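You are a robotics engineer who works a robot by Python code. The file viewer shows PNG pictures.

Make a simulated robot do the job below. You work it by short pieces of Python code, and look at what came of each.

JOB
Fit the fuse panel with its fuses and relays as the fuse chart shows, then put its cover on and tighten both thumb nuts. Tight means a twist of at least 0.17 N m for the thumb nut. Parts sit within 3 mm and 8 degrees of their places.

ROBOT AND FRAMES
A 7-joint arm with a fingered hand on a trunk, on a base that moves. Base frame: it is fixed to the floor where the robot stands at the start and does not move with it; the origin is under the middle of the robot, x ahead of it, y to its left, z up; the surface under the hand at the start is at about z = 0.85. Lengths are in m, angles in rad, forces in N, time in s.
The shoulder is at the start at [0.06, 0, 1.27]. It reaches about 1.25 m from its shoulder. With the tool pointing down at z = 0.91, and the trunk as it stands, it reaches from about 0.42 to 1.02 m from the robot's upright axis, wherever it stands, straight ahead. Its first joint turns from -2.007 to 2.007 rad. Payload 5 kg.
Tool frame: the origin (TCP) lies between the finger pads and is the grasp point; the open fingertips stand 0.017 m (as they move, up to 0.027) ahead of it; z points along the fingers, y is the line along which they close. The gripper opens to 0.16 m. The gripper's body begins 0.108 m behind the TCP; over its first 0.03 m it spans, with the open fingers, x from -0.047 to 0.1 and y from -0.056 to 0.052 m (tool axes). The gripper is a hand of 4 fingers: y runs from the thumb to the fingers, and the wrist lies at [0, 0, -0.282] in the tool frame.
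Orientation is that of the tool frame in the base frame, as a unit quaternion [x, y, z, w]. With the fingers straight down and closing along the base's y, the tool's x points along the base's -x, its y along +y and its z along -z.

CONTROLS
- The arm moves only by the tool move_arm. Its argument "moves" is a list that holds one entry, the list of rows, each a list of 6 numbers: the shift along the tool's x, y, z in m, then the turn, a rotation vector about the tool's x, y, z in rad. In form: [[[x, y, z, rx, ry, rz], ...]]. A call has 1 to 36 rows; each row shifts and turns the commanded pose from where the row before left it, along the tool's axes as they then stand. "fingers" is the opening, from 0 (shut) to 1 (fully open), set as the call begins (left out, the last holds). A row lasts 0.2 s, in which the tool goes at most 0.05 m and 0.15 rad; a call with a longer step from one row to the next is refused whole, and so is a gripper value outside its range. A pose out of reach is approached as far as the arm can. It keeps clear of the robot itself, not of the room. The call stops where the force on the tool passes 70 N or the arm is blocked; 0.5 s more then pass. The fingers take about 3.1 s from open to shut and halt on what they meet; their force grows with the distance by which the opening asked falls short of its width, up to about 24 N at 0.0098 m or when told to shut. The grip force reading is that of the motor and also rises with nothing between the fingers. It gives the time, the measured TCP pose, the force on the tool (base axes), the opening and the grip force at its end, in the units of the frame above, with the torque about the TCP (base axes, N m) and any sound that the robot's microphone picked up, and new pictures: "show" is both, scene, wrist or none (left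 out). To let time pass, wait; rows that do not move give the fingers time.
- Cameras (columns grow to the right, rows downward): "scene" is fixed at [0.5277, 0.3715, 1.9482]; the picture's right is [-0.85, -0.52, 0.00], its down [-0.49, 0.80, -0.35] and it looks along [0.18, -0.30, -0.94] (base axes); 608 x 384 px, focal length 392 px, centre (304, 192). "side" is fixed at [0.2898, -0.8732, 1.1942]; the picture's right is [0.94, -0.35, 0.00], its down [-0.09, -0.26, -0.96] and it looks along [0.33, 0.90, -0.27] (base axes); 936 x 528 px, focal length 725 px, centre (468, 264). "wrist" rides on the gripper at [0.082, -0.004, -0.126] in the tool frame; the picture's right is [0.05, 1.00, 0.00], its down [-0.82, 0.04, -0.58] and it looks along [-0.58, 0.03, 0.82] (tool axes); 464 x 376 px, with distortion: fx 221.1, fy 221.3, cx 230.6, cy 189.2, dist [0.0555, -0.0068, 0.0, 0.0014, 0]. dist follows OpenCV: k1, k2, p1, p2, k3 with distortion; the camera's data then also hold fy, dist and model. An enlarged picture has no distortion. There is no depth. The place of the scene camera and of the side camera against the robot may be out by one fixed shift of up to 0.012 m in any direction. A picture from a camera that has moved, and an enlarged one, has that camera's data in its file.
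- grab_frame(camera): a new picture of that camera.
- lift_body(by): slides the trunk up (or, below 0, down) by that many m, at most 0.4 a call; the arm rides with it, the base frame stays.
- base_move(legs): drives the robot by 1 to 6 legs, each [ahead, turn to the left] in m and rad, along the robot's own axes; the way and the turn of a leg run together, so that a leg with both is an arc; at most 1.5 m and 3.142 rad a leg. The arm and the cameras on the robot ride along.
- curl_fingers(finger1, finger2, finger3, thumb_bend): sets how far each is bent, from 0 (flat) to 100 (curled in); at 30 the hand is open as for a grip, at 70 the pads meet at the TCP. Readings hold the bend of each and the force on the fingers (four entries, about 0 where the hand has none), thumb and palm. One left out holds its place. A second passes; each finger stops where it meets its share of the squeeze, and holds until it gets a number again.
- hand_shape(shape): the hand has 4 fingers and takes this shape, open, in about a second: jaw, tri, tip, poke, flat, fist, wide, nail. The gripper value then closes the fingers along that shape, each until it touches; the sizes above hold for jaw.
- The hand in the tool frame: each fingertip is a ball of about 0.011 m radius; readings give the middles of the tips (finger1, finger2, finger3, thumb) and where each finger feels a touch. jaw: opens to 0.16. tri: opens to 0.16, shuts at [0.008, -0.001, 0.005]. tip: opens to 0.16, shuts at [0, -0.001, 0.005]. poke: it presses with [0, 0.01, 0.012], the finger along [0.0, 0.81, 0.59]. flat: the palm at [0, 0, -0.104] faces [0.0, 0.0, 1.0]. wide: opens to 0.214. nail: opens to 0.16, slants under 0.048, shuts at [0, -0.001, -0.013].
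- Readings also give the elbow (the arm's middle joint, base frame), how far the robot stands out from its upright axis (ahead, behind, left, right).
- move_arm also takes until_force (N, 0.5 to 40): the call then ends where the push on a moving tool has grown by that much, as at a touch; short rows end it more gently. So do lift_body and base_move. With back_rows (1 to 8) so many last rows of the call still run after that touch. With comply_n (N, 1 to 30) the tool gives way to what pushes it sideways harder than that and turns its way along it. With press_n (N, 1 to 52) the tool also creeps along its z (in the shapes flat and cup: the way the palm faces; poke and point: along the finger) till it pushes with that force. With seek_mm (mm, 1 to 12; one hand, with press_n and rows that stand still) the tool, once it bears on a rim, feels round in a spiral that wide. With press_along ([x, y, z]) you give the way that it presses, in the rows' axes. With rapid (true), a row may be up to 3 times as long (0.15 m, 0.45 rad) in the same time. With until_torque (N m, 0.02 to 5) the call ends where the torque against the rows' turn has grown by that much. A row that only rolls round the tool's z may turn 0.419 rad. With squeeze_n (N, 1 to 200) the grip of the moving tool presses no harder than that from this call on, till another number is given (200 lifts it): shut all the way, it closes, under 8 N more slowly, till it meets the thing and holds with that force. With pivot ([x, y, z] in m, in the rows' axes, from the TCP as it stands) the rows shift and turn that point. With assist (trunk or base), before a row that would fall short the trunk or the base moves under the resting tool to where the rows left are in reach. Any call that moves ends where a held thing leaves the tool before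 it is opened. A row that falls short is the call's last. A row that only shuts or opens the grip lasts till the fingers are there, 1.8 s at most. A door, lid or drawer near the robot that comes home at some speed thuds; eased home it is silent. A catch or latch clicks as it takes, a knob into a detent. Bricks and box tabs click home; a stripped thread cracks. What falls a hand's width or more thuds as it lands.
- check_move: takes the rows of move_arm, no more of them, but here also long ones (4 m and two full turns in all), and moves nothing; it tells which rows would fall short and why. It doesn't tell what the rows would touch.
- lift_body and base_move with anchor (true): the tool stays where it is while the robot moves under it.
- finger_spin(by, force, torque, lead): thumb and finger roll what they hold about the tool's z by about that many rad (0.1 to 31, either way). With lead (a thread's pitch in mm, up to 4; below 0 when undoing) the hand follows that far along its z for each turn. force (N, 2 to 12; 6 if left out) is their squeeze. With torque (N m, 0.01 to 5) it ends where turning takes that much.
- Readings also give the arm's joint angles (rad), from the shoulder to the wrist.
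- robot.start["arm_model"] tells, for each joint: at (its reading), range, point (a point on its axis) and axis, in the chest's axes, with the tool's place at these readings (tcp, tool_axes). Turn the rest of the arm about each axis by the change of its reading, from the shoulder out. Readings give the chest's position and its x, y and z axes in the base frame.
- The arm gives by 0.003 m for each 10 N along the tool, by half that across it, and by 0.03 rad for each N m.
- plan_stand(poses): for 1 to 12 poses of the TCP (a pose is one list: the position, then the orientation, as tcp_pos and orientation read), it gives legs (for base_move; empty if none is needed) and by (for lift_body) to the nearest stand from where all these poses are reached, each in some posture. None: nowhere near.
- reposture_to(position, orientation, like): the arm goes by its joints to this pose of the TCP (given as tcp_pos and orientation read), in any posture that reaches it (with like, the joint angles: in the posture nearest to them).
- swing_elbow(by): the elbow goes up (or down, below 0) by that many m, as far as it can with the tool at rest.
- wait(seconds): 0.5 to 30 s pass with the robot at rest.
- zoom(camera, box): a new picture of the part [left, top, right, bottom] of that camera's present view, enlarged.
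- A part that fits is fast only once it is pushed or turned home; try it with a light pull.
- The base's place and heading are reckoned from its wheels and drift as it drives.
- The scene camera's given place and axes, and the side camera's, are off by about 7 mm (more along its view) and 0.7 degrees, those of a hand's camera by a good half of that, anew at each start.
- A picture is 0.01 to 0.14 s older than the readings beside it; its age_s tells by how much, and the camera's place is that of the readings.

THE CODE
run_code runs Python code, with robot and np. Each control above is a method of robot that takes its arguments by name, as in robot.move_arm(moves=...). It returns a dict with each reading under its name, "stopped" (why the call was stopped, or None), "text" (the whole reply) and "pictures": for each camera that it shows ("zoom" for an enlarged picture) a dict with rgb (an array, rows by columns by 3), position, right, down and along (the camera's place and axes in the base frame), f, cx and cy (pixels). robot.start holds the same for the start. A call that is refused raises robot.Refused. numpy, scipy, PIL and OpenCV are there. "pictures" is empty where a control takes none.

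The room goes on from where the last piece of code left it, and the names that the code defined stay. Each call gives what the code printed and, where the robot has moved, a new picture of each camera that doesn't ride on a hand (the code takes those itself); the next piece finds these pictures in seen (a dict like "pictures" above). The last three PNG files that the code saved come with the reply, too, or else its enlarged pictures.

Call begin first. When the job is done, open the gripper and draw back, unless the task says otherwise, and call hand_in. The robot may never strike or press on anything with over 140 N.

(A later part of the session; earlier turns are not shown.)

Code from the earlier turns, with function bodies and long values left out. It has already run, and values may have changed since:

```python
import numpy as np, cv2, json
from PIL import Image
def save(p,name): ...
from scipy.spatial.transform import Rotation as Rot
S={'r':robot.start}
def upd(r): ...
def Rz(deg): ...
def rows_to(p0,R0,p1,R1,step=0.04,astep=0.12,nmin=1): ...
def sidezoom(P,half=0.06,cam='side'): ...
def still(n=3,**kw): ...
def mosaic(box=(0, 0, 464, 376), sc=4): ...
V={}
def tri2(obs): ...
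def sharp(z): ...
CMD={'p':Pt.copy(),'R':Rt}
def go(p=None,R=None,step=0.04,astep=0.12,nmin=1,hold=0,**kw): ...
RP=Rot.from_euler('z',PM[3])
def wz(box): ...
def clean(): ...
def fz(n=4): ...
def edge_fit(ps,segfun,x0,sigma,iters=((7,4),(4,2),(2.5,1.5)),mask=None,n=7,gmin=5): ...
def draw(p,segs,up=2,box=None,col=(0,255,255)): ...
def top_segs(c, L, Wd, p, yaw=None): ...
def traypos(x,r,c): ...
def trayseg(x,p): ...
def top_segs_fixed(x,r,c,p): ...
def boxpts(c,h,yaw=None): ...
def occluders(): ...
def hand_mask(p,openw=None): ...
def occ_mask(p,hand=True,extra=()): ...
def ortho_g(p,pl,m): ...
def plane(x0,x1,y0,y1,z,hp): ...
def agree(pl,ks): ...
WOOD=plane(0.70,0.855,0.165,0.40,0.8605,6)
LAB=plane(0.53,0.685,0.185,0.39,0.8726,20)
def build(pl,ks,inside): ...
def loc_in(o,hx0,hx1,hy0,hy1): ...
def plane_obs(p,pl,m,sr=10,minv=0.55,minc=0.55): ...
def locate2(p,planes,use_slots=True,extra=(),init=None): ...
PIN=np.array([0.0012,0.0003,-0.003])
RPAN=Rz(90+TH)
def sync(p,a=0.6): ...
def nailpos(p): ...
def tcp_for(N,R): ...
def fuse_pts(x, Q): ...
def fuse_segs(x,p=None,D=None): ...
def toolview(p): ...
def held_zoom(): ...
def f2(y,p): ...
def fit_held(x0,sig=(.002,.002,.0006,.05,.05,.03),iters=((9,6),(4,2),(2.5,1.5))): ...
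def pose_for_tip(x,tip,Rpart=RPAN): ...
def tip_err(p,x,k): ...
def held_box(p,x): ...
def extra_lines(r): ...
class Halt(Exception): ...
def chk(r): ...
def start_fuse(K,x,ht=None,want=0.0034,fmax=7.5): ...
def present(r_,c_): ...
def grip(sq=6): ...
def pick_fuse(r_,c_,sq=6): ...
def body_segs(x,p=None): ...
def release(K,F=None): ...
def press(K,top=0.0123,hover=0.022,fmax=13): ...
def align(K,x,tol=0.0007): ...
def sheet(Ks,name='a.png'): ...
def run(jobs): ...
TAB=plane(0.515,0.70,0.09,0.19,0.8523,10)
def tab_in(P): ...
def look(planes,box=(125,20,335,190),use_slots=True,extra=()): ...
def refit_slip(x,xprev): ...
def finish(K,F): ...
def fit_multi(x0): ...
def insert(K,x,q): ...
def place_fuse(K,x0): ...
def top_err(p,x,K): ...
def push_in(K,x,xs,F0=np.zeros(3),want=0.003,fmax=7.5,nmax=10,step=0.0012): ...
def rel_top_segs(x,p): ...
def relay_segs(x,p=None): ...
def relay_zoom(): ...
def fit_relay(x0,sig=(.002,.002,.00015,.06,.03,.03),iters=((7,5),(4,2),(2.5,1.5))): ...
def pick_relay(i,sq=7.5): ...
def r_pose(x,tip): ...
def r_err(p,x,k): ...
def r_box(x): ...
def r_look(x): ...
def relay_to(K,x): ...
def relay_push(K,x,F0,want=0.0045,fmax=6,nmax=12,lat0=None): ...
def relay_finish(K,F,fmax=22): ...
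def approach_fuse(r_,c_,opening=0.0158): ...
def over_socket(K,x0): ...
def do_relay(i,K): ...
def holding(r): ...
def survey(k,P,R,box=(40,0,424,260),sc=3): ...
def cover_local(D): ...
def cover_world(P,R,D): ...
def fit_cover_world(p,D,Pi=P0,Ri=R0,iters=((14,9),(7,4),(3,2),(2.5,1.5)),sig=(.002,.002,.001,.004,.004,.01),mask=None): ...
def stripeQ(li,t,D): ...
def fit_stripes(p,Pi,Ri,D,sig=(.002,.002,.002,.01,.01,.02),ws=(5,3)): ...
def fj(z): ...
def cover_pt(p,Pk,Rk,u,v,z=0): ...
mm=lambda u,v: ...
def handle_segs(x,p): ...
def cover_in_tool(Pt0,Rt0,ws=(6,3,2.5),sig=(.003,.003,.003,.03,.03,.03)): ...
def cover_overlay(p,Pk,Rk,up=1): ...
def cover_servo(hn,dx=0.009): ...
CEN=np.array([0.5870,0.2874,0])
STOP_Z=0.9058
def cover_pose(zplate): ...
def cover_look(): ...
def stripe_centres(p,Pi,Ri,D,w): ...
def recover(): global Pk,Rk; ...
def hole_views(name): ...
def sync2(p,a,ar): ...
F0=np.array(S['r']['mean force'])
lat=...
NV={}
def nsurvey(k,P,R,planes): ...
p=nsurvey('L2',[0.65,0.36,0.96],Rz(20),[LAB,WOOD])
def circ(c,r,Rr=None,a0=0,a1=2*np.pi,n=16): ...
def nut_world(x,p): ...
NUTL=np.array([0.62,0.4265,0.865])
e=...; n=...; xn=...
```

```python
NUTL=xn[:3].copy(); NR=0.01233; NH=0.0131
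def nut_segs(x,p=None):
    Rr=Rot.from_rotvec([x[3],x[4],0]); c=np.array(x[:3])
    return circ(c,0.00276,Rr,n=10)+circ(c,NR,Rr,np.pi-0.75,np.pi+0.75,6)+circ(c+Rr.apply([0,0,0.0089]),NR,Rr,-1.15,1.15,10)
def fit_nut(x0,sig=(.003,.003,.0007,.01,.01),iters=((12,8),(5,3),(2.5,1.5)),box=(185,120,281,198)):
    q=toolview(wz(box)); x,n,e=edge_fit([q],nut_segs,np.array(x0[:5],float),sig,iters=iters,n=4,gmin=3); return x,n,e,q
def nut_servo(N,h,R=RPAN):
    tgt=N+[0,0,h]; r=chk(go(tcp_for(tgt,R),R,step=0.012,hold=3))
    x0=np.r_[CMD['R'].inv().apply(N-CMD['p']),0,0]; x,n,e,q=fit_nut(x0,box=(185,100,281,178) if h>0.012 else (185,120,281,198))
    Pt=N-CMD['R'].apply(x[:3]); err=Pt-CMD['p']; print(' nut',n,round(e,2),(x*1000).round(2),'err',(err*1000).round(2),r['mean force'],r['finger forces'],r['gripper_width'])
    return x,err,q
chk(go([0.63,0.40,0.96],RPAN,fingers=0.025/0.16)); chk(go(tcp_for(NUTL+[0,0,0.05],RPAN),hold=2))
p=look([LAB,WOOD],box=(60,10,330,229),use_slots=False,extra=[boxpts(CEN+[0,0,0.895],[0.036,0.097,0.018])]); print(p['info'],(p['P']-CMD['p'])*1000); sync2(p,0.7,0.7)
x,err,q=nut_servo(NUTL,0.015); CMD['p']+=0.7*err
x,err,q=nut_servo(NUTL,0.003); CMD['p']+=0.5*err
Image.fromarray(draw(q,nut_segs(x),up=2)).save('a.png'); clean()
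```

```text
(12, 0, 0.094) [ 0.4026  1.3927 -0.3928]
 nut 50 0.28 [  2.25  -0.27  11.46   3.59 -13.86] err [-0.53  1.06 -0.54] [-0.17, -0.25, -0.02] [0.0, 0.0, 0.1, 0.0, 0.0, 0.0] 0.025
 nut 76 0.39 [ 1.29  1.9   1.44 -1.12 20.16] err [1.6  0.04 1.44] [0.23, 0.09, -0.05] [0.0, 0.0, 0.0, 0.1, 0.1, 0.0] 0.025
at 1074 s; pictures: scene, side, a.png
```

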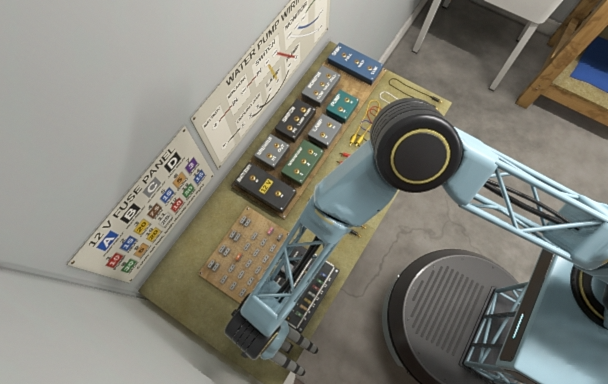

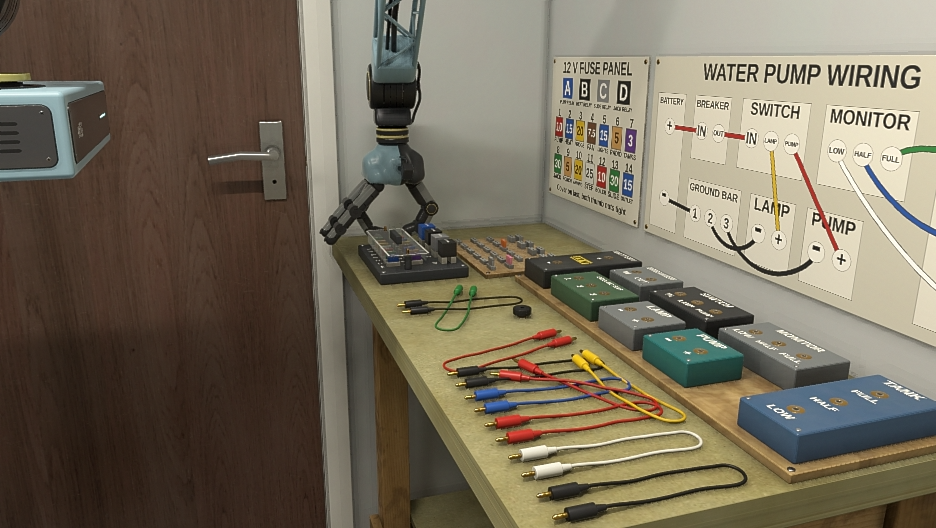

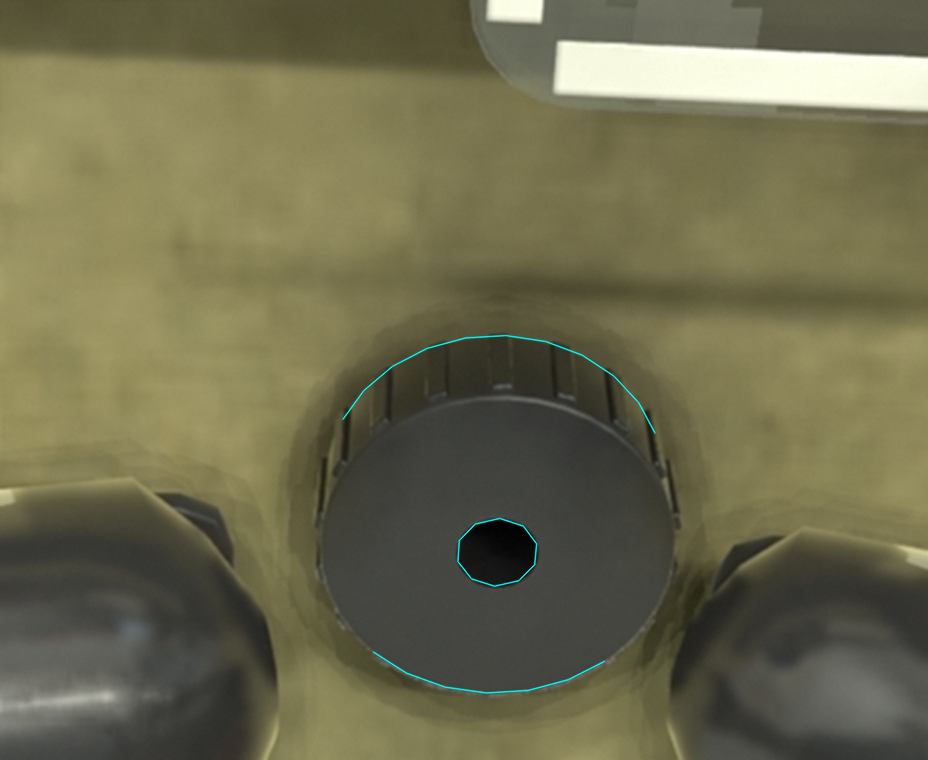

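```python
def pick_nut(N):
    for att in range(5):
        x,err,q=nut_servo(N,-0.003); e=x[:3]-(PIN-[0,0,0.003])
        if abs(e[0])<0.0009 and abs(e[1])<0.001 and abs(e[2])<0.0009: break
        CMD['p']+=0.5*err; chk(go(CMD['p']+[0,0,0.003]))
    else: raise Halt('approach')
    r=grip(7.5)
    if not holding(r): raise Halt('weak')
    x1,n,e,q=fit_nut(x,sig=(.002,.002,.0002,.01,.01)); print(' gripped',(x1*1000).round(2),n,e)
    r=chk(go(CMD['p']+[0,0,0.003],step=0.0015,hold=4))
    x2,n,e,q=fit_nut(x1,sig=(.001,.001,.0003,.06,.06),iters=((5,3),(2.5,1.5))); print(' lifted',(x2*1000).round(2),n,e,r['finger forces'],r['mean force'])
    return x1,x2,q
x1,x2,q=pick_nut(NUTL)
Image.fromarray(draw(q,nut_segs(x2),up=2)).save('a.png')
if holding(S['r']) and np.abs(x2[3:]-x1[3:]).max()<0.1:
    chk(go(CMD['p']+[0,0,0.012],step=0.004)); r=chk(go(CMD['p']+[0,0,0.06],step=0.015,hold=3)); print(r['finger forces'])
    save(sidezoom(CMD['p'],0.05),'b.png')
    x3,n,e,q=fit_nut(x2,sig=(.001,.001,.0003,.06,.06),iters=((5,3),(2.5,1.5))); print(' up',(x3*1000).round(2),n,e); Image.fromarray(draw(q,nut_segs(x3),up=2)).save('c.png')
clean()
```

```text
nut 62 0.41 [ 1.13  0.75 -6.61  1.73 -3.15] err [ 0.45 -0.08 -0.61] [0.18, -0.21, -0.46] [0.1, 0.1, 0.1, 0.0, 0.0, 0.0] 0.025
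 grip [(1076.1, 7.3, [11.0, 71.0, 11.0, 56.0], 0.0159)] -> [0.1, 6.7, 0.0, 0.0, 6.6, 0.1] [6.0, 71.0, 5.0, 56.0] [-0.0003, 0.018, -0.0103] [-0.0005, -0.0215, -0.0141]
 gripped [ 1.39 -0.83 -6.31 -2.82 -3.64] 66 0.3923952940854987
 lifted [ 1.36 -0.9  -6.17 -7.13 -6.29] 68 0.45133540643987136 [0.1, 6.1, 0.1, 0.0, 6.1, 0.1] [-0.14, 0.37, -0.17]
[0.0, 6.2, 0.0, 0.0, 6.1, 0.0]
 up [ 0.98 -0.86 -5.76 -5.98 39.58] 73 0.33424242302039275
at 1081 s; pictures: scene, side, a.png, b.png, c.png
```

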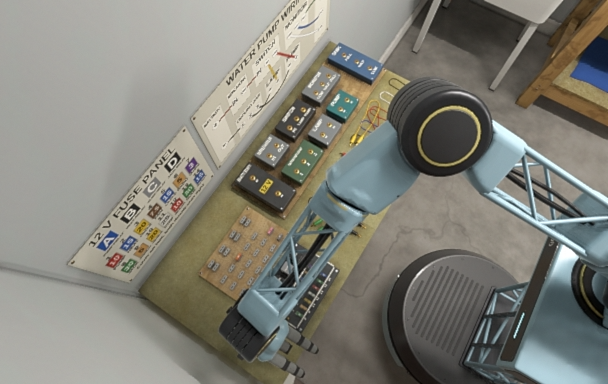

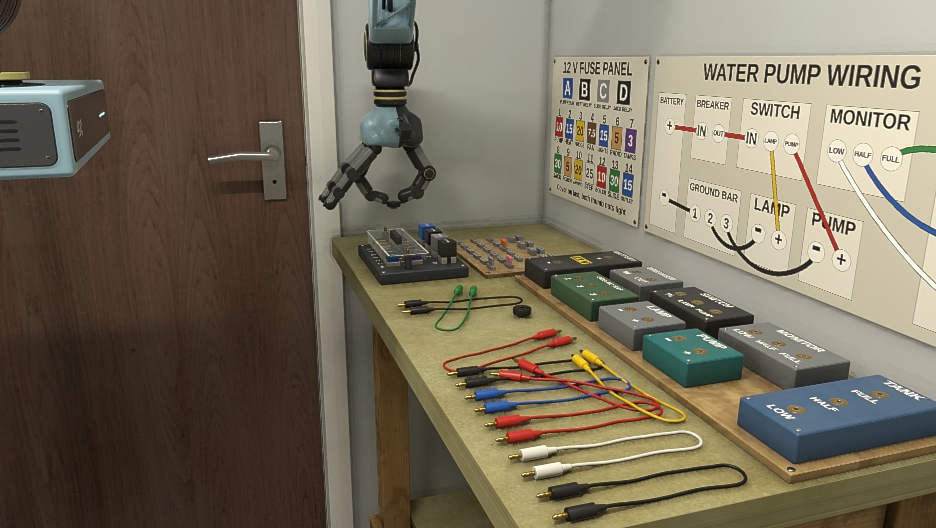

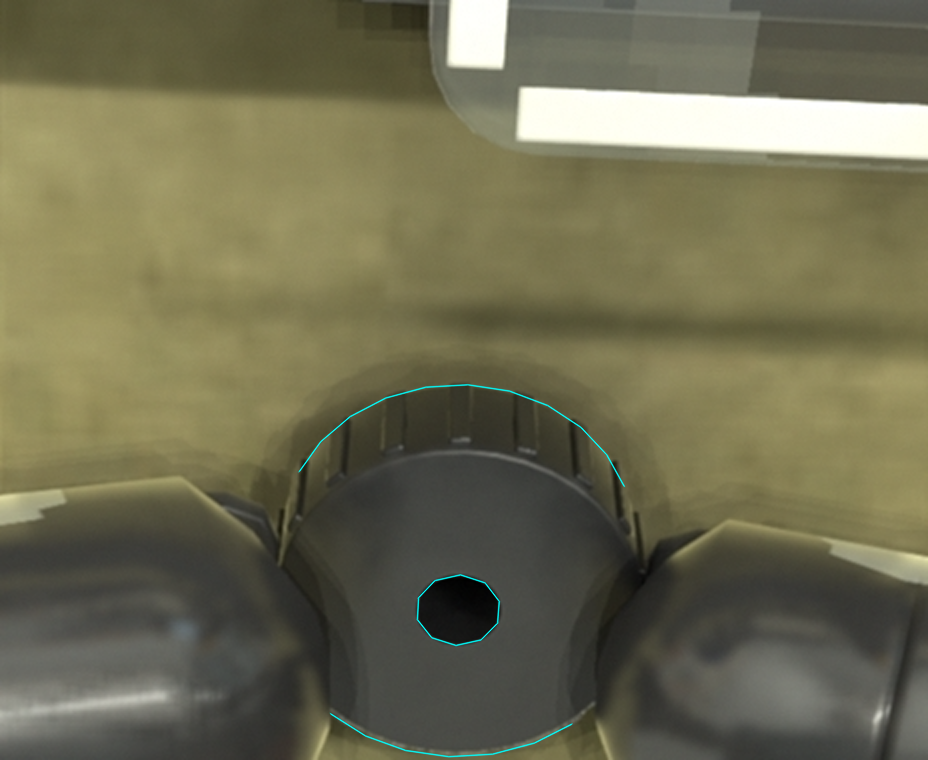

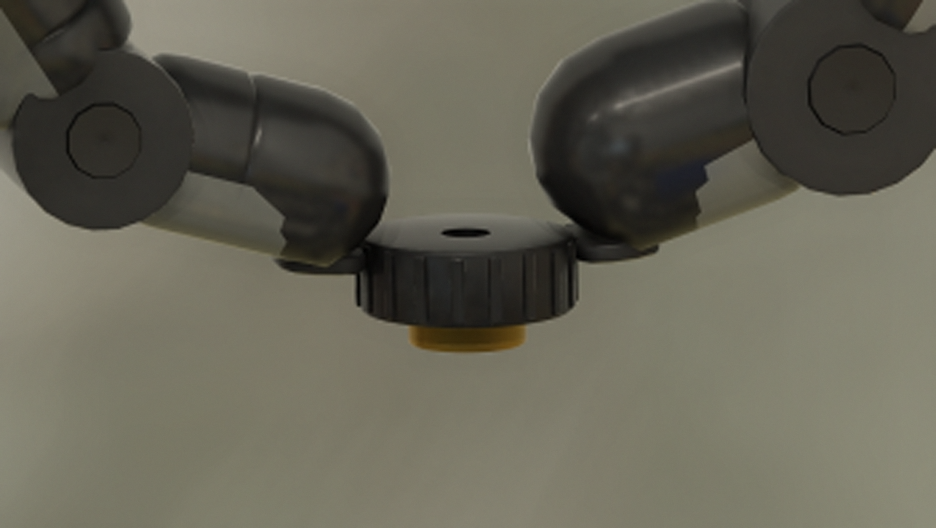

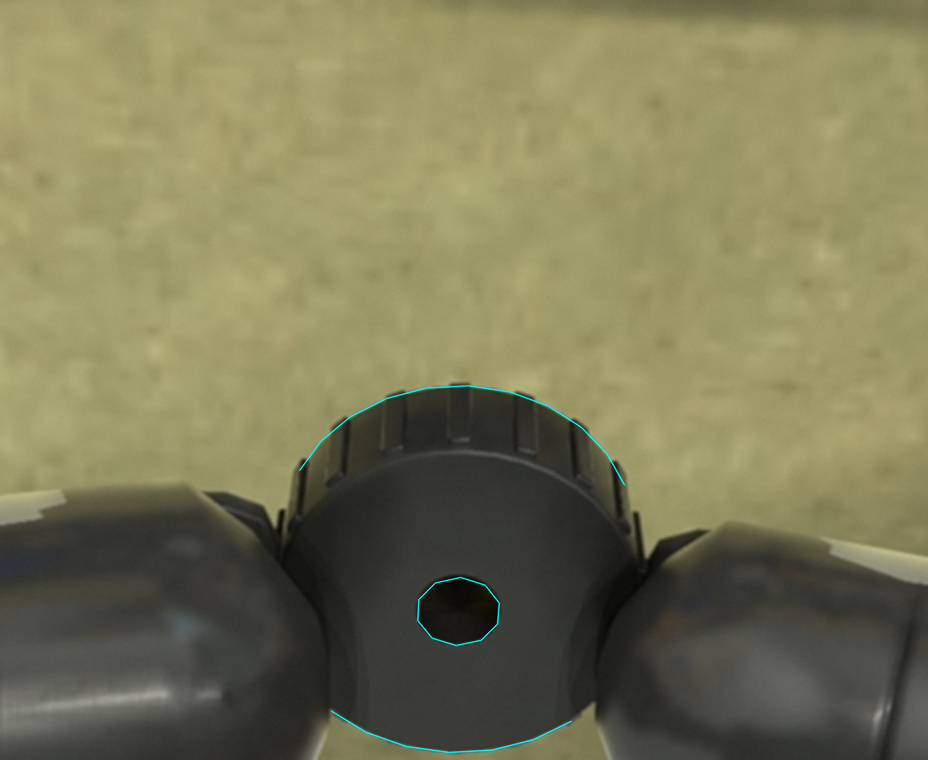

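```python
STUD={'L':CEN+RP.apply([0,0.084,0])+[0,0,STOP_Z],'R':CEN+RP.apply([0,-0.084,0])+[0,0,STOP_Z]}
def cover_occ():
    return [boxpts(CEN+RP.apply([cx,cy,0])+[0,0,cz],h) for cx,cy,cz,h in((0.032,0,0.897,[0.003,0.096,0.002]),(-0.032,0,0.897,[0.003,0.096,0.002]),(0,0.093,0.897,[0.034,0.003,0.002]),(0,-0.093,0.897,[0.034,0.003,0.002]),(0,0,0.905,[0.006,0.026,0.008]))]
def nlook():
    p=mosaic(box=(50,5,350,190),sc=2.5); p['ft']=S['r']['fingertips']
    ex=cover_occ()+[CMD['p']+CMD['R'].apply(np.array([[a*0.015,b*0.015,c] for a in(-1,1) for b in(-1,1) for c in(-0.008,0.009)]))]
    locate2(p,[LAB,TAB,WOOD],use_slots=False,extra=ex); return p
def nut_pose(x,s,h,R=RPAN): return STUD[s]+[0,0,h]-R.apply(np.array(x[:3])+[0,0,NH]),R
def nut_err(p,x,s): return RP.inv().apply(p['P']+p['Rt'].apply(np.array(x[:3])+[0,0,NH])-STUD[s])
def nut_to_stud(x,s):
    chk(go(*nut_pose(x,s,0.035),step=0.015))
    chk(go(*nut_pose(x,s,0.022),step=0.008,hold=3)); p=nlook(); print(' over',p['info'],(nut_err(p,x,s)*1000).round(2),((RPAN.inv()*p['Rt']).as_rotvec()*1000).round(1)); sync2(p,0.8,0.7)
    q=wz((195,105,272,167)); q['C'],q['R']=p['C'],p['R']; Image.fromarray(draw(q,circ(STUD[s],0.0015)+circ(STUD[s]-[0,0,0.001],0.0025),up=2)).save('a.png')
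    F0=np.array(S['r']['mean force'])
    for i,h in enumerate((0.005,)+(0.002,)*7):
        if i>1: go(*nut_pose(x,s,0.004))
        chk(go(*nut_pose(x,s,h),step=0.006,hold=3)); p=nlook(); e=nut_err(p,x,s); print(' align',p['info'],(e*1000).round(2),((RPAN.inv()*p['Rt']).as_rotvec()*1000).round(1))
        ok=i>0 and np.abs(e[:2]).max()<0.0006; sync2(p,0.5,0.4)
        if ok: break
    else: raise Halt('align')
    lat=np.zeros(3)
    for i in range(10):
        r=chk(go(CMD['p']+lat+[0,0,-0.001],hold=3)); p=nlook(); e=nut_err(p,x,s); F=np.array(r['mean force'])-F0; lat=-0.4*RP.apply([e[0],e[1],0])
        print(' down',(e*1000).round(2),F.round(1),r['finger forces'],extra_lines(r))
        if F[2]>1.8 or e[2]<-0.005: break
    return F0,e
xN=np.array([0.00136,-0.00087,-0.0062,0,0])
F0,e=nut_to_stud(xN,'L')
x3,n,e_,q=fit_nut(xN,sig=(.001,.001,.0003,.06,.06),iters=((5,3),(2.5,1.5))); print((x3*1000).round(2)); Image.fromarray(draw(q,nut_segs(xN),up=2)).save('c.png')
save(sidezoom(STUD['L']+[0,0,0.004],0.04),'b.png'); clean()
```

```text
over (29, 0, 0.083) [-1.87 -0.76 23.08] [-2.6 -0.7  0.1]
 align (18, 0, 0.082) [-0.28 -0.47  3.32] [ 4.6 -4.8 -0.2]
 align (18, 0, 0.068) [ 0.96 -0.89  1.59] [ 4.4 -5.  -0.1]
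 align (17, 0, 0.071) [ 0.6  -0.19  2.75] [-2.9 -0.1 -0.2]
 align (17, 0, 0.109) [0.57 0.21 1.74] [-3.5 -0.6 -0.3]
 down [-0.3  -0.14  0.42] [0.1 0.2 0.5] [0.0, 6.2, 0.0, 0.1, 6.1, 0.0] []
 down [-0.08  0.19 -0.04] [-0.5 -0.1  0.1] [0.0, 6.2, 0.0, 0.0, 6.2, 0.1] []
 down [ 0.06  0.26 -1.21] [-0.3 -0.3  0.5] [0.0, 6.2, 0.0, 0.1, 6.1, 0.0] []
 down [ 0.04  0.31 -2.5 ] [-0.3 -0.8  0.2] [0.0, 6.4, 0.1, 0.1, 6.1, 0.0] []
 down [-0.02 -0.   -3.46] [-1.  -2.   1.6] [0.0, 7.1, 0.1, 0.0, 6.4, 0.0] []
 down [-0.01 -0.   -3.55] [-0.7 -1.3  3.2] [0.0, 7.4, 0.0, 0.0, 6.9, 0.0] []
[ 1.34 -0.72 -5.41  1.88 36.59]
at 1094 s; pictures: scene, side, a.png, c.png, b.png
```

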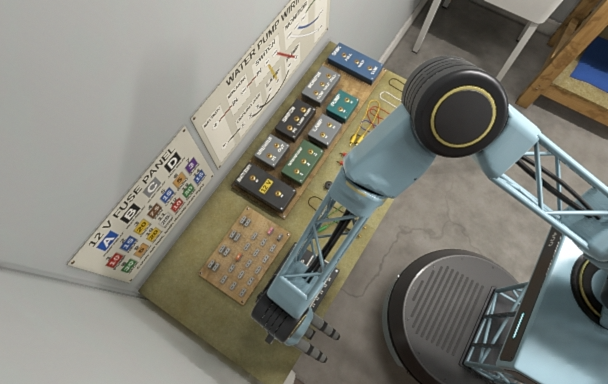

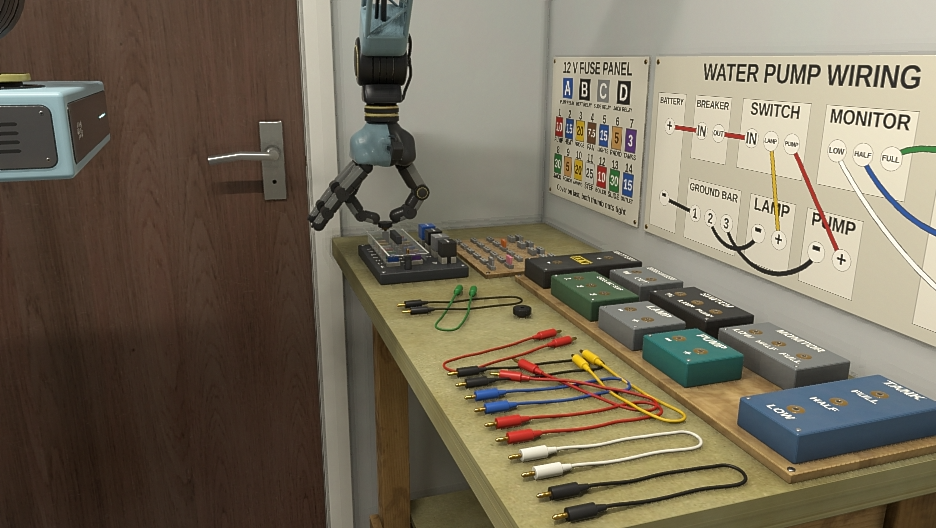

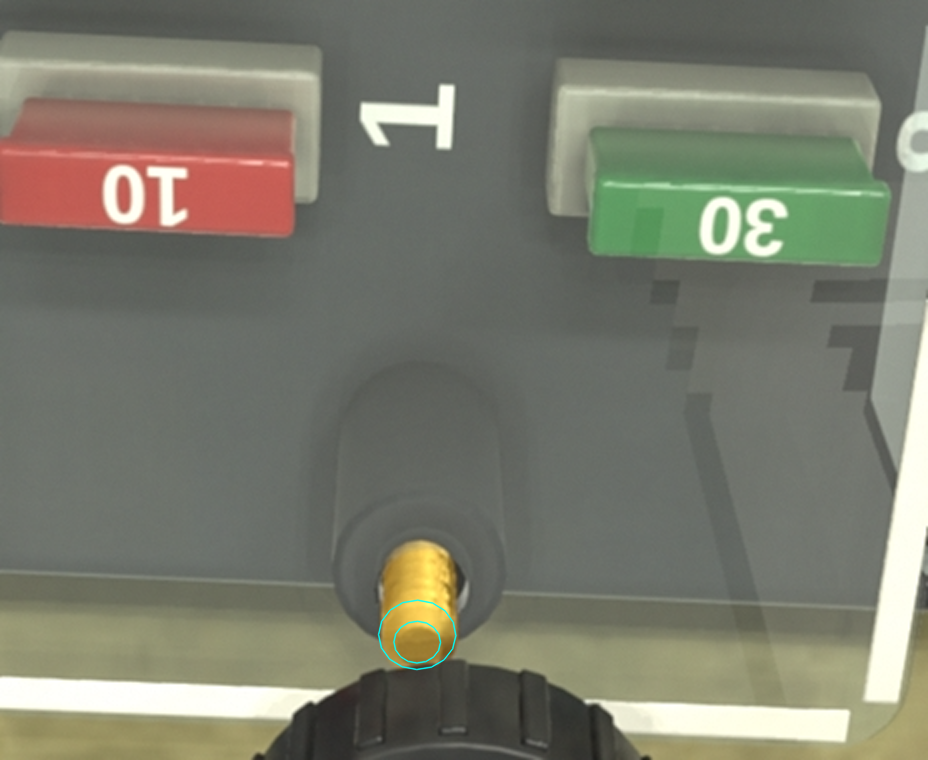

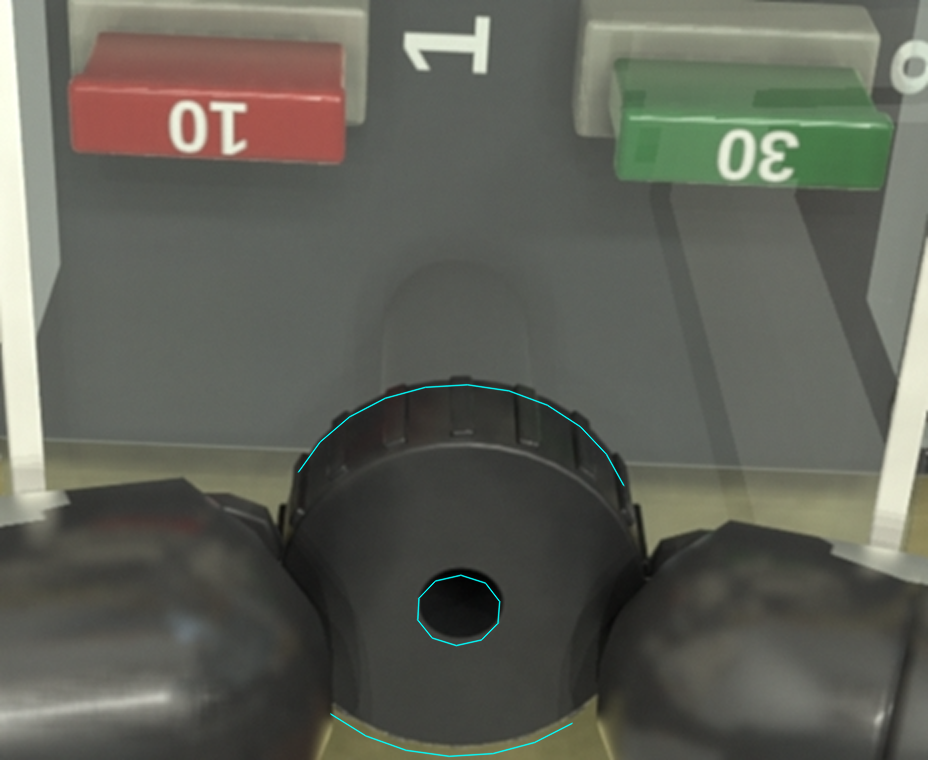

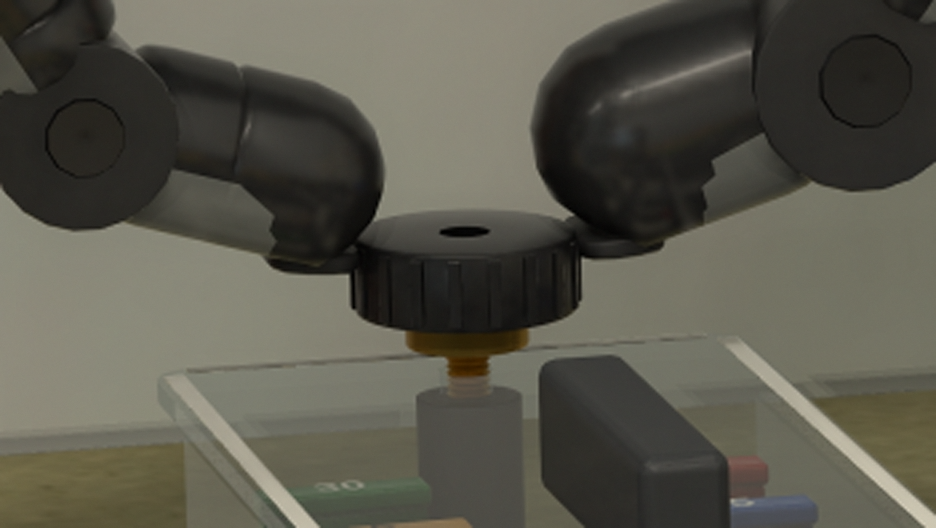

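```python
def mean_ft(n=8):
    F=[];T=[]
    for i in range(n):
        r=still(1); F.append(r['ft_force']); T.append(r['wrist_torque'])
    return np.mean(F,0),np.mean(T,0)
def turn(ang,axis_tool,dz=0.0,astep=0.12,hold=2,lat=np.zeros(3),**kw):
    # clockwise seen from above for ang>0, about a vertical axis through a point of the tool
    A=CMD['p']+CMD['R'].apply(axis_tool); n=max(1,int(np.ceil(abs(ang)/astep))); rows=[]; P,R=CMD['p'],CMD['R']
    for i in range(1,n+1):
        R1=Rot.from_euler('z',-ang*i/n)*CMD['R']; P1=A+(np.array([0,0,-dz])+lat)*i/n-R1.apply(axis_tool)
        rows+=rows_to(P,R,P1,R1,step=0.05,astep=0.42); P,R=P1,R1
    r=upd(robot.move_arm(moves=[rows+[[0.0]*6]*hold],**kw))
    if r['stopped']:
        print('STOP',r['stopped']); CMD['R']=Rot.from_quat(r['orientation']); CMD['p']=A-CMD['R'].apply(axis_tool)
    else: CMD['p'],CMD['R']=P,R
    return r
AX=np.array([0.0013,-0.0008,0])
r=go(CMD['p']+[-0.0002,-0.0005,0],hold=3); print(r['mean force'])
for i in range(5):
    F=np.array(S['r']['mean force'])
    r=turn(0.3,AX,dz=0.3*0.0008/6.28,astep=0.1,hold=3,lat=0.00012*np.array([F[0],F[1],0])); print(r['mean force'],r['wrist_torque'],r['finger forces'],r['joint angles'][6],extra_lines(r))
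x3,n,e_,q=fit_nut(xN,sig=(.001,.001,.0003,.06,.06),iters=((5,3),(2.5,1.5))); Image.fromarray(draw(q,nut_segs(xN),up=2)).save('c.png')
save(sidezoom(STUD['L']+[0,0,0.004],0.04),'b.png'); clean()
```

```text
[0.17, 0.68, 3.2]
[-0.58, 1.49, 3.61] [0.0, -0.02, -0.01] [0.1, 8.0, 0.0, 0.1, 7.0, 0.0] -1.37 []
[1.85, 1.91, 0.83] [-0.02, -0.01, 0.02] [0.0, 6.9, 0.1, 0.0, 7.3, 0.1] -1.101 []
[-1.62, 2.32, 0.59] [0.02, 0.0, -0.02] [0.0, 8.2, 0.0, 0.0, 5.3, 0.1] -0.84 []
[-0.92, -0.12, 0.63] [0.01, -0.03, -0.01] [0.0, 6.5, 0.0, 0.0, 6.9, 0.1] -0.572 []
[-2.79, -1.87, 0.69] [-0.03, 0.02, 0.03] [0.0, 6.0, 0.1, 0.0, 7.8, 0.0] -0.326 []
at 1102 s; pictures: scene, side, c.png, b.png
```

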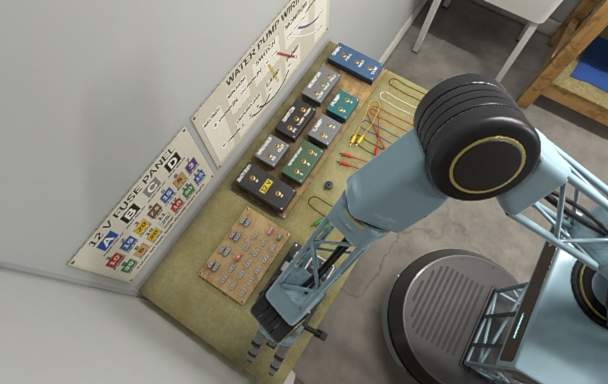

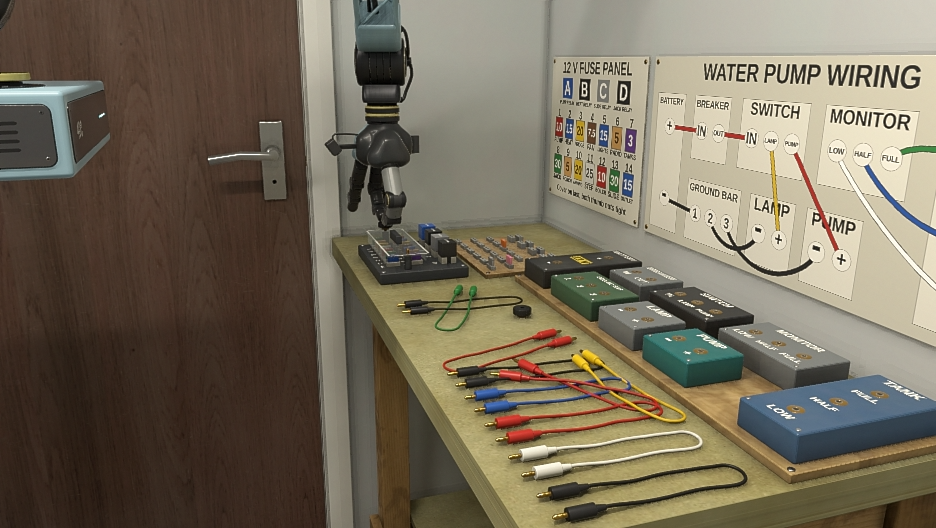

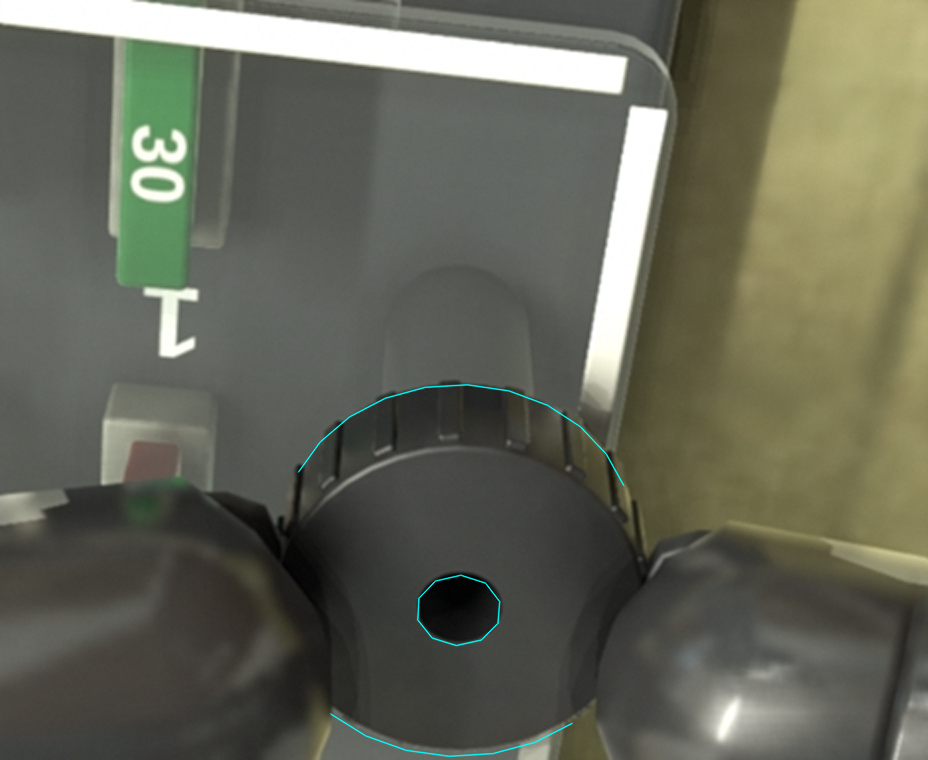

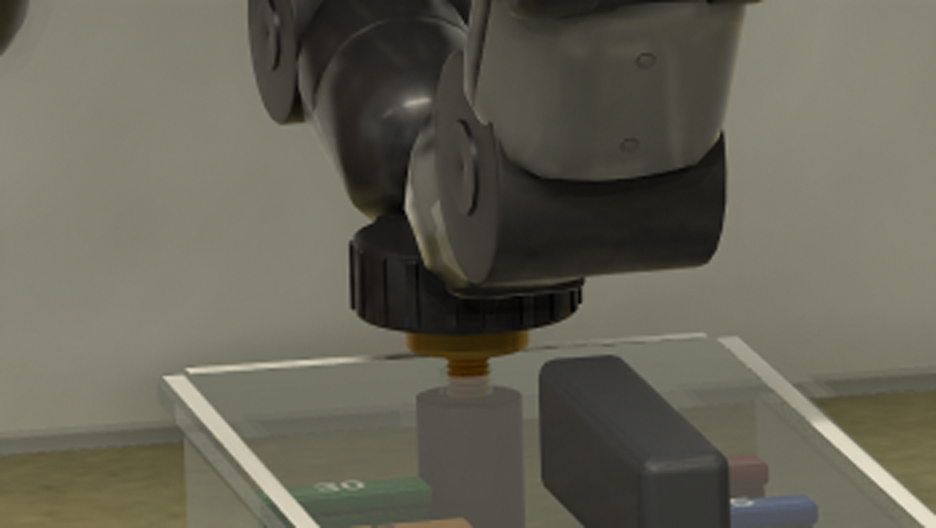

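```python
def nut_top_z(s):
    # height of the nut's top from the side camera, against the first reading
    return None
chk(still(2,fingers=0.025/0.16,squeeze_n=200))
chk(go(CMD['p']+[0,0,0.008],step=0.004))
r=turn(-1.5,AX,astep=0.2); save(sidezoom(STUD['L']+[0,0,0.004],0.04),'a.png')
def centre_on(s,ztop,depth=0.0032,R=RPAN,tol=0.0007):
    for i in range(6):
        tgt=np.r_[STUD[s][:2],ztop-depth]
        chk(go(tgt+[0,0,0.005]-R.apply([0.0013,-0.0005,-0.003]),R)); 
        if i==0: p=nlook(); sync2(p,0.6,0.5)
        r=chk(go(tgt-R.apply([0.0013,-0.0005,-0.003]),R,step=0.003,hold=3)); p=nlook(); e=p['P']+p['Rt'].apply([0.0013,-0.0005,-0.003])-tgt
        print(' centre',p['info'],(e*1000).round(2),r['mean force'],r['finger forces'])
        if np.abs(e).max()<tol: return p
        sync2(p,0.5,0.4)
    return p
ztop=STOP_Z-0.0036+NH
p=centre_on('L',ztop)
r=upd(robot.finger_spin(by=6.28,force=5,torque=0.1,lead=0.8)); print(r['text'])
save(sidezoom(STUD['L']+[0,0,0.004],0.04),'b.png'); save(wz((185,120,281,198)),'c.png'); clean()
```

```text
centre (16, 0, 0.104) [ 0.13 -0.54  0.1 ] [0.22, -0.21, -0.18] [0.0, 0.0, 0.0, 0.0, 0.2, 0.0]
t: 1122.4
tcp_pos: [0.5913, 0.3715, 0.9103]
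orientation: [0.455, 0.89, 0.005, 0.002]
ft_force: [2.5, 1.4, 0.0]
mean force: [0.7, 0.33, 0.75]
wrist_torque: [0.0, 0.0, -0.01]
gripper_width: 0.0082
gripper_force: 5.4
shape: nail
bend: [17.0, 72.0, 18.0, 86.0]
finger forces: [0.0, 2.9, 0.0, 0.0, 0.6, 0.0]
fingertips: [[0.0294, 0.1063, -0.0008], [-0.0003, 0.0181, -0.0116], [-0.0306, 0.106, -0.0015], [0.0, -0.0107, -0.0154]]
touch: [-, [-0.0022, 0.0108, -0.0019], -, [0.0008, -0.0109, -0.0034]]
joint angles: [-0.368, 0.845, 0.312, 1.843, -0.478, 0.52, 0.375]
elbow: [0.4291, 0.1585, 1.5716]
trunk travel left (down, up): [-0.624, 0.366]
robot x, y, heading: [0.0021, -0.0007, 0.002]
stands out: [0.712, 0.31, 0.475, 0.35]
chest position: [0.0008, 0.0004, 1.2693]
chest axes: [[1.0, 0.0, -0.0002], [0.0, 1.0, -0.0003], [0.0002, 0.0003, 1.0]]
fingers rolled: 3.299
strokes: 2
stopped: the grip shut on nothing
at 1122 s; pictures: scene, side, a.png, b.png, c.png
```

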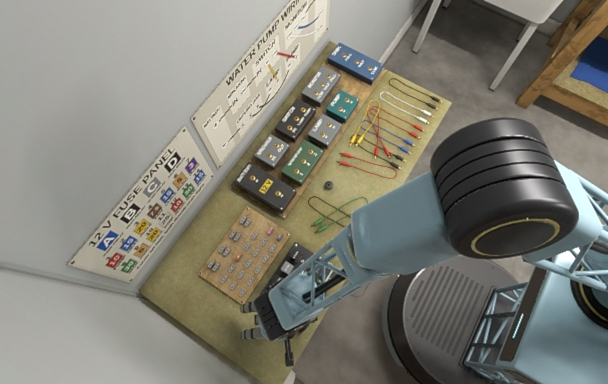

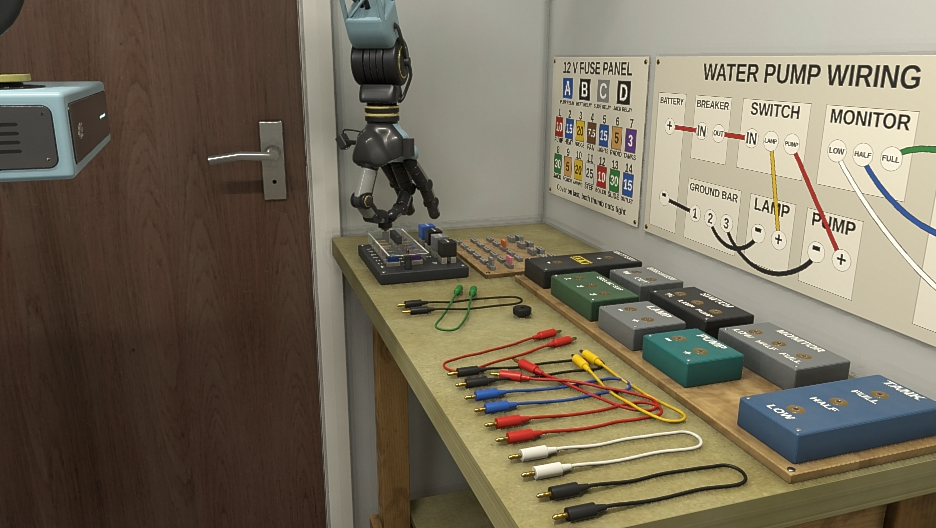

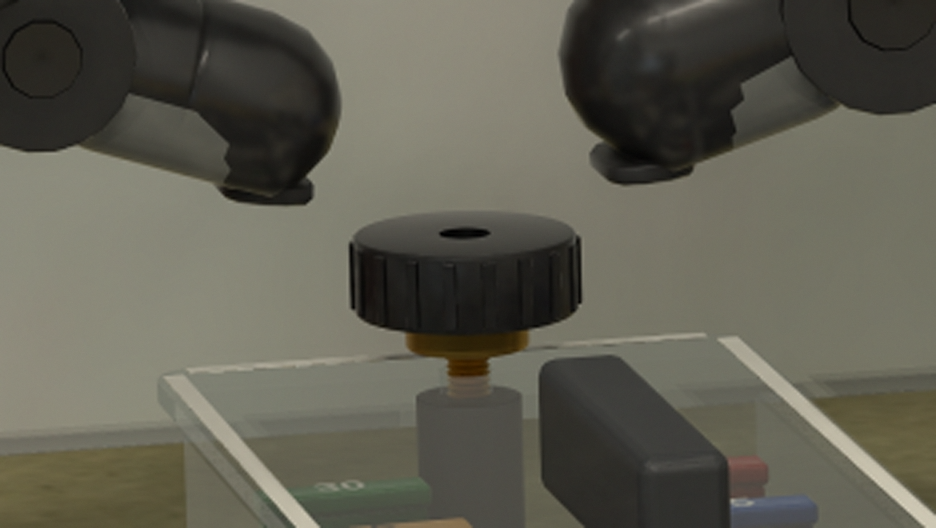

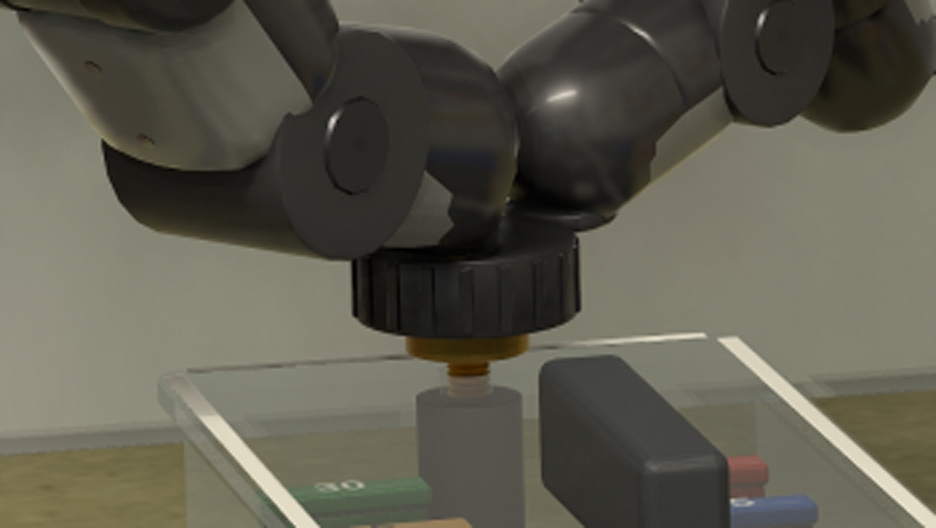

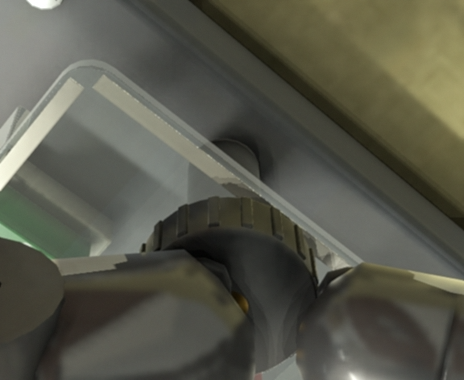

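```python
def resync_read():
    CMD['p']=np.array(S['r']['tcp_pos'])+[0,0.001,0.001]; CMD['R']=Rot.from_quat(S['r']['orientation'])
resync_read()
chk(still(2,fingers=0.025/0.16,squeeze_n=200)); chk(go(CMD['p']+[0,0,0.008],step=0.004))
def yaw_now(): 
    v=CMD['R'].apply([0,1,0]); return np.degrees(np.arctan2(-v[0],v[1]))
print(yaw_now())
turn(np.radians(yaw_now()-115),AX,astep=0.25); print(yaw_now())
def hub_z(s):
    z=sidezoom(STUD[s]+[0,0,0.004],0.04); im=np.asarray(z['rgb']).astype(np.float32); S['sz']=z
    band=im[:,:]; br=(band[...,0]-band[...,2])/(band.sum(2)+1); g=band.mean(2)
    col=np.r_[br[:,415:440].mean(1)]; top=np.argmax(col[300:420]>0.25)+300
    return top,col
t,col=hub_z('L'); print(t,col[320:380].round(2))
save(S['sz'],'a.png'); clean()
```

```text
-54.15580738162763
114.99999999999997
338 [0.05 0.05 0.05 0.05 0.04 0.05 0.05 0.05 0.05 0.05 0.06 0.06 0.06 0.06 0.05 0.07 0.11 0.2  0.29 0.36 0.4  0.43 0.45 0.44 0.44 0.44 0.44 0.44 0.44 0.44 0.44
 0.44 0.44 0.44 0.44 0.43 0.39 0.38 0.31 0.2  0.13 0.08 0.05 0.04 0.03 0.03 0.03 0.03 0.04 0.04 0.04 0.04 0.04 0.03 0.04 0.04 0.04 0.04 0.04 0.04]
at 1128 s; pictures: scene, side, a.png
```

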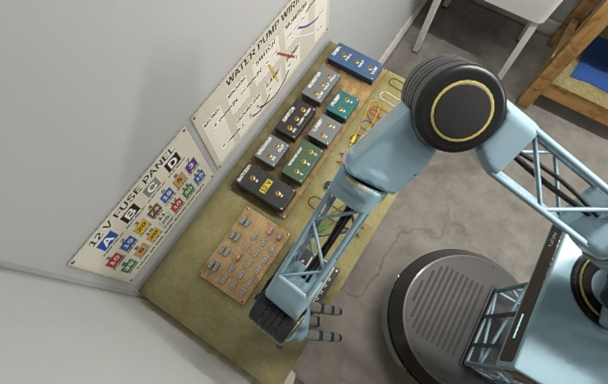

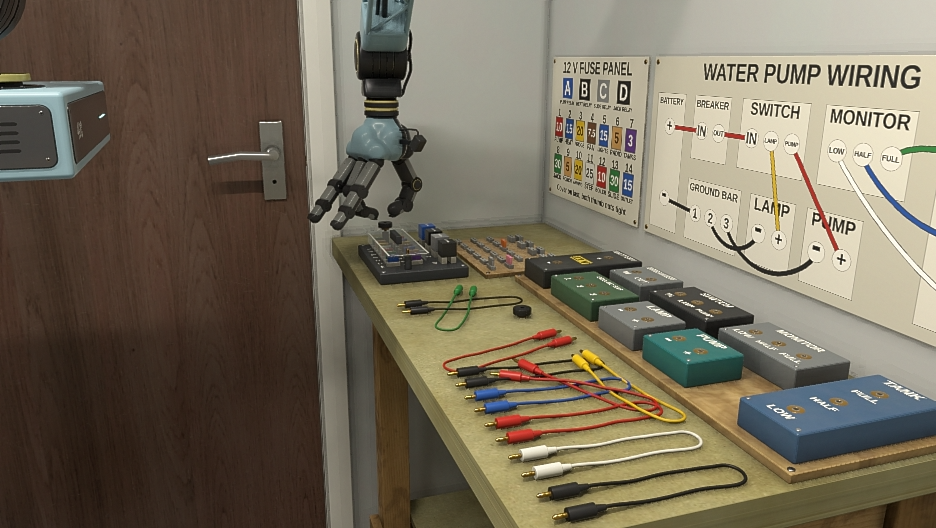

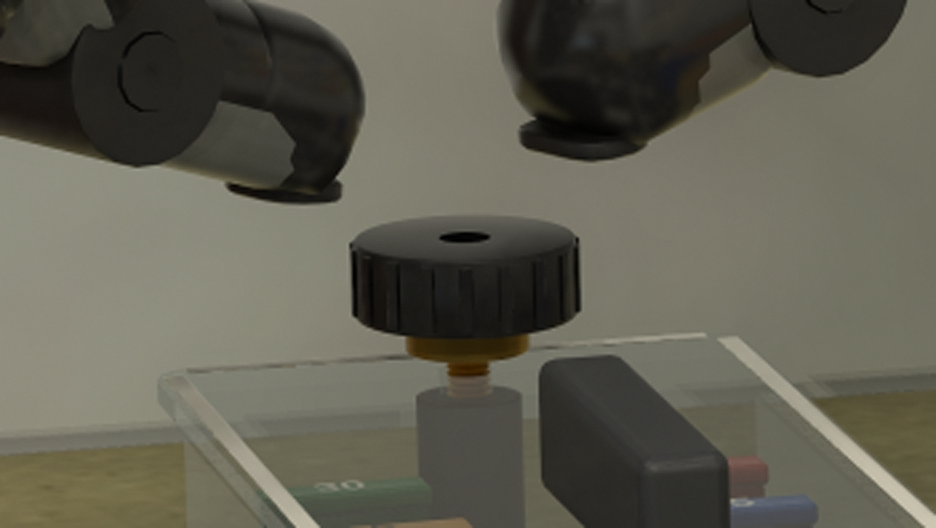

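```python
def hub_row(s,c0=415,c1=440):
    z=sidezoom(STUD[s]+[0,0,0.004],0.04); im=np.asarray(z['rgb']).astype(np.float32); S['sz']=z
    col=((im[...,0]-im[...,2])/(im.sum(2)+1))[:,c0:c1].mean(1); i=300+np.argmax(col[300:430]>0.3)
    while col[i]>0.22: i+=1
    return i-(0.22-col[i])/(col[i-1]-col[i])
ROW0={'L':353.5}; ZT0={'L':STOP_Z-0.0035+NH}
def ztop_now(s): return ZT0[s]-(hub_row(s)-ROW0[s])/11400
def stroke(s,y0,y1,sq=7,depth=0.0036,tmax=0.07):
    R0=Rz(y0); zt=ztop_now(s)
    if abs(yaw_now()-y0)>1: turn(np.radians(yaw_now()-y0),AX,astep=0.3,hold=0)
    p=centre_on(s,zt,depth=depth,R=R0,tol=0.0008)
    for j in range(3):
        r=still(1,fingers=0,squeeze_n=sq)
        if r['gripper_force']>0.7*sq: break
    r=still(3); log=[]; n=int(np.ceil(np.radians(y0-y1)/0.75)); a=np.radians(y0-y1)/n; tight=False
    for i in range(n):
        F=np.array(r['mean force']); dz=a*0.0008/6.283+np.clip(0.00025*(1.5-F[2]),-0.0005,0.0004)
        r=turn(a,AX,dz=dz,astep=0.15,hold=3,lat=0.0001*np.array([F[0],F[1],0]))
        Tz=np.mean([r['wrist_torque'][2]]+[still(1)['wrist_torque'][2] for k in range(2)]); r=still(3)
        log.append((np.round(r['mean force'],1).tolist(),round(float(Tz),3),r['gripper_width']))
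        if r['stopped'] or r['gripper_width']<0.013: print(' slipped/stop',r['stopped']); break
        if Tz>tmax: tight=True; break
    print(' stroke',log,extra_lines(r))
    chk(still(2,fingers=0.0245/0.16,squeeze_n=200)); chk(go(CMD['p']+[0,0,0.005],step=0.005))
    print(' hub row',round(hub_row(s),1)); return tight
for k in range(2):
    if stroke('L',115,-55): break
save(S['sz'],'a.png'); clean()
```

```text
centre (11, 0, 0.078) [-0.35  0.44 -0.39] [-0.26, -0.09, 0.17] [0.0, 0.0, 0.0, 0.1, 0.0, 0.1]
 stroke [([-1.7, 1.9, 0.7], 0.02, 0.0163), ([-1.7, -0.8, 0.6], -0.007, 0.0162), ([-1.1, -0.7, 2.9], -0.02, 0.0161), ([2.8, 1.0, 0.8], 0.017, 0.0157)] []
 hub row 361.8
 centre (12, 0, 0.038) [ 0.52 -0.26  0.24] [0.23, -0.08, -0.37] [0.0, 0.1, 0.1, 0.1, 0.0, 0.0]
 stroke [([-0.5, -0.1, 2.8], 0.017, 0.0155), ([-4.0, -0.1, 2.8], 0.007, 0.0154), ([-0.0, 3.0, 0.2], 0.007, 0.0165), ([2.0, 1.6, 2.6], 0.023, 0.0167)] []
 hub row 365.4
at 1167 s; pictures: scene, side, a.png
```

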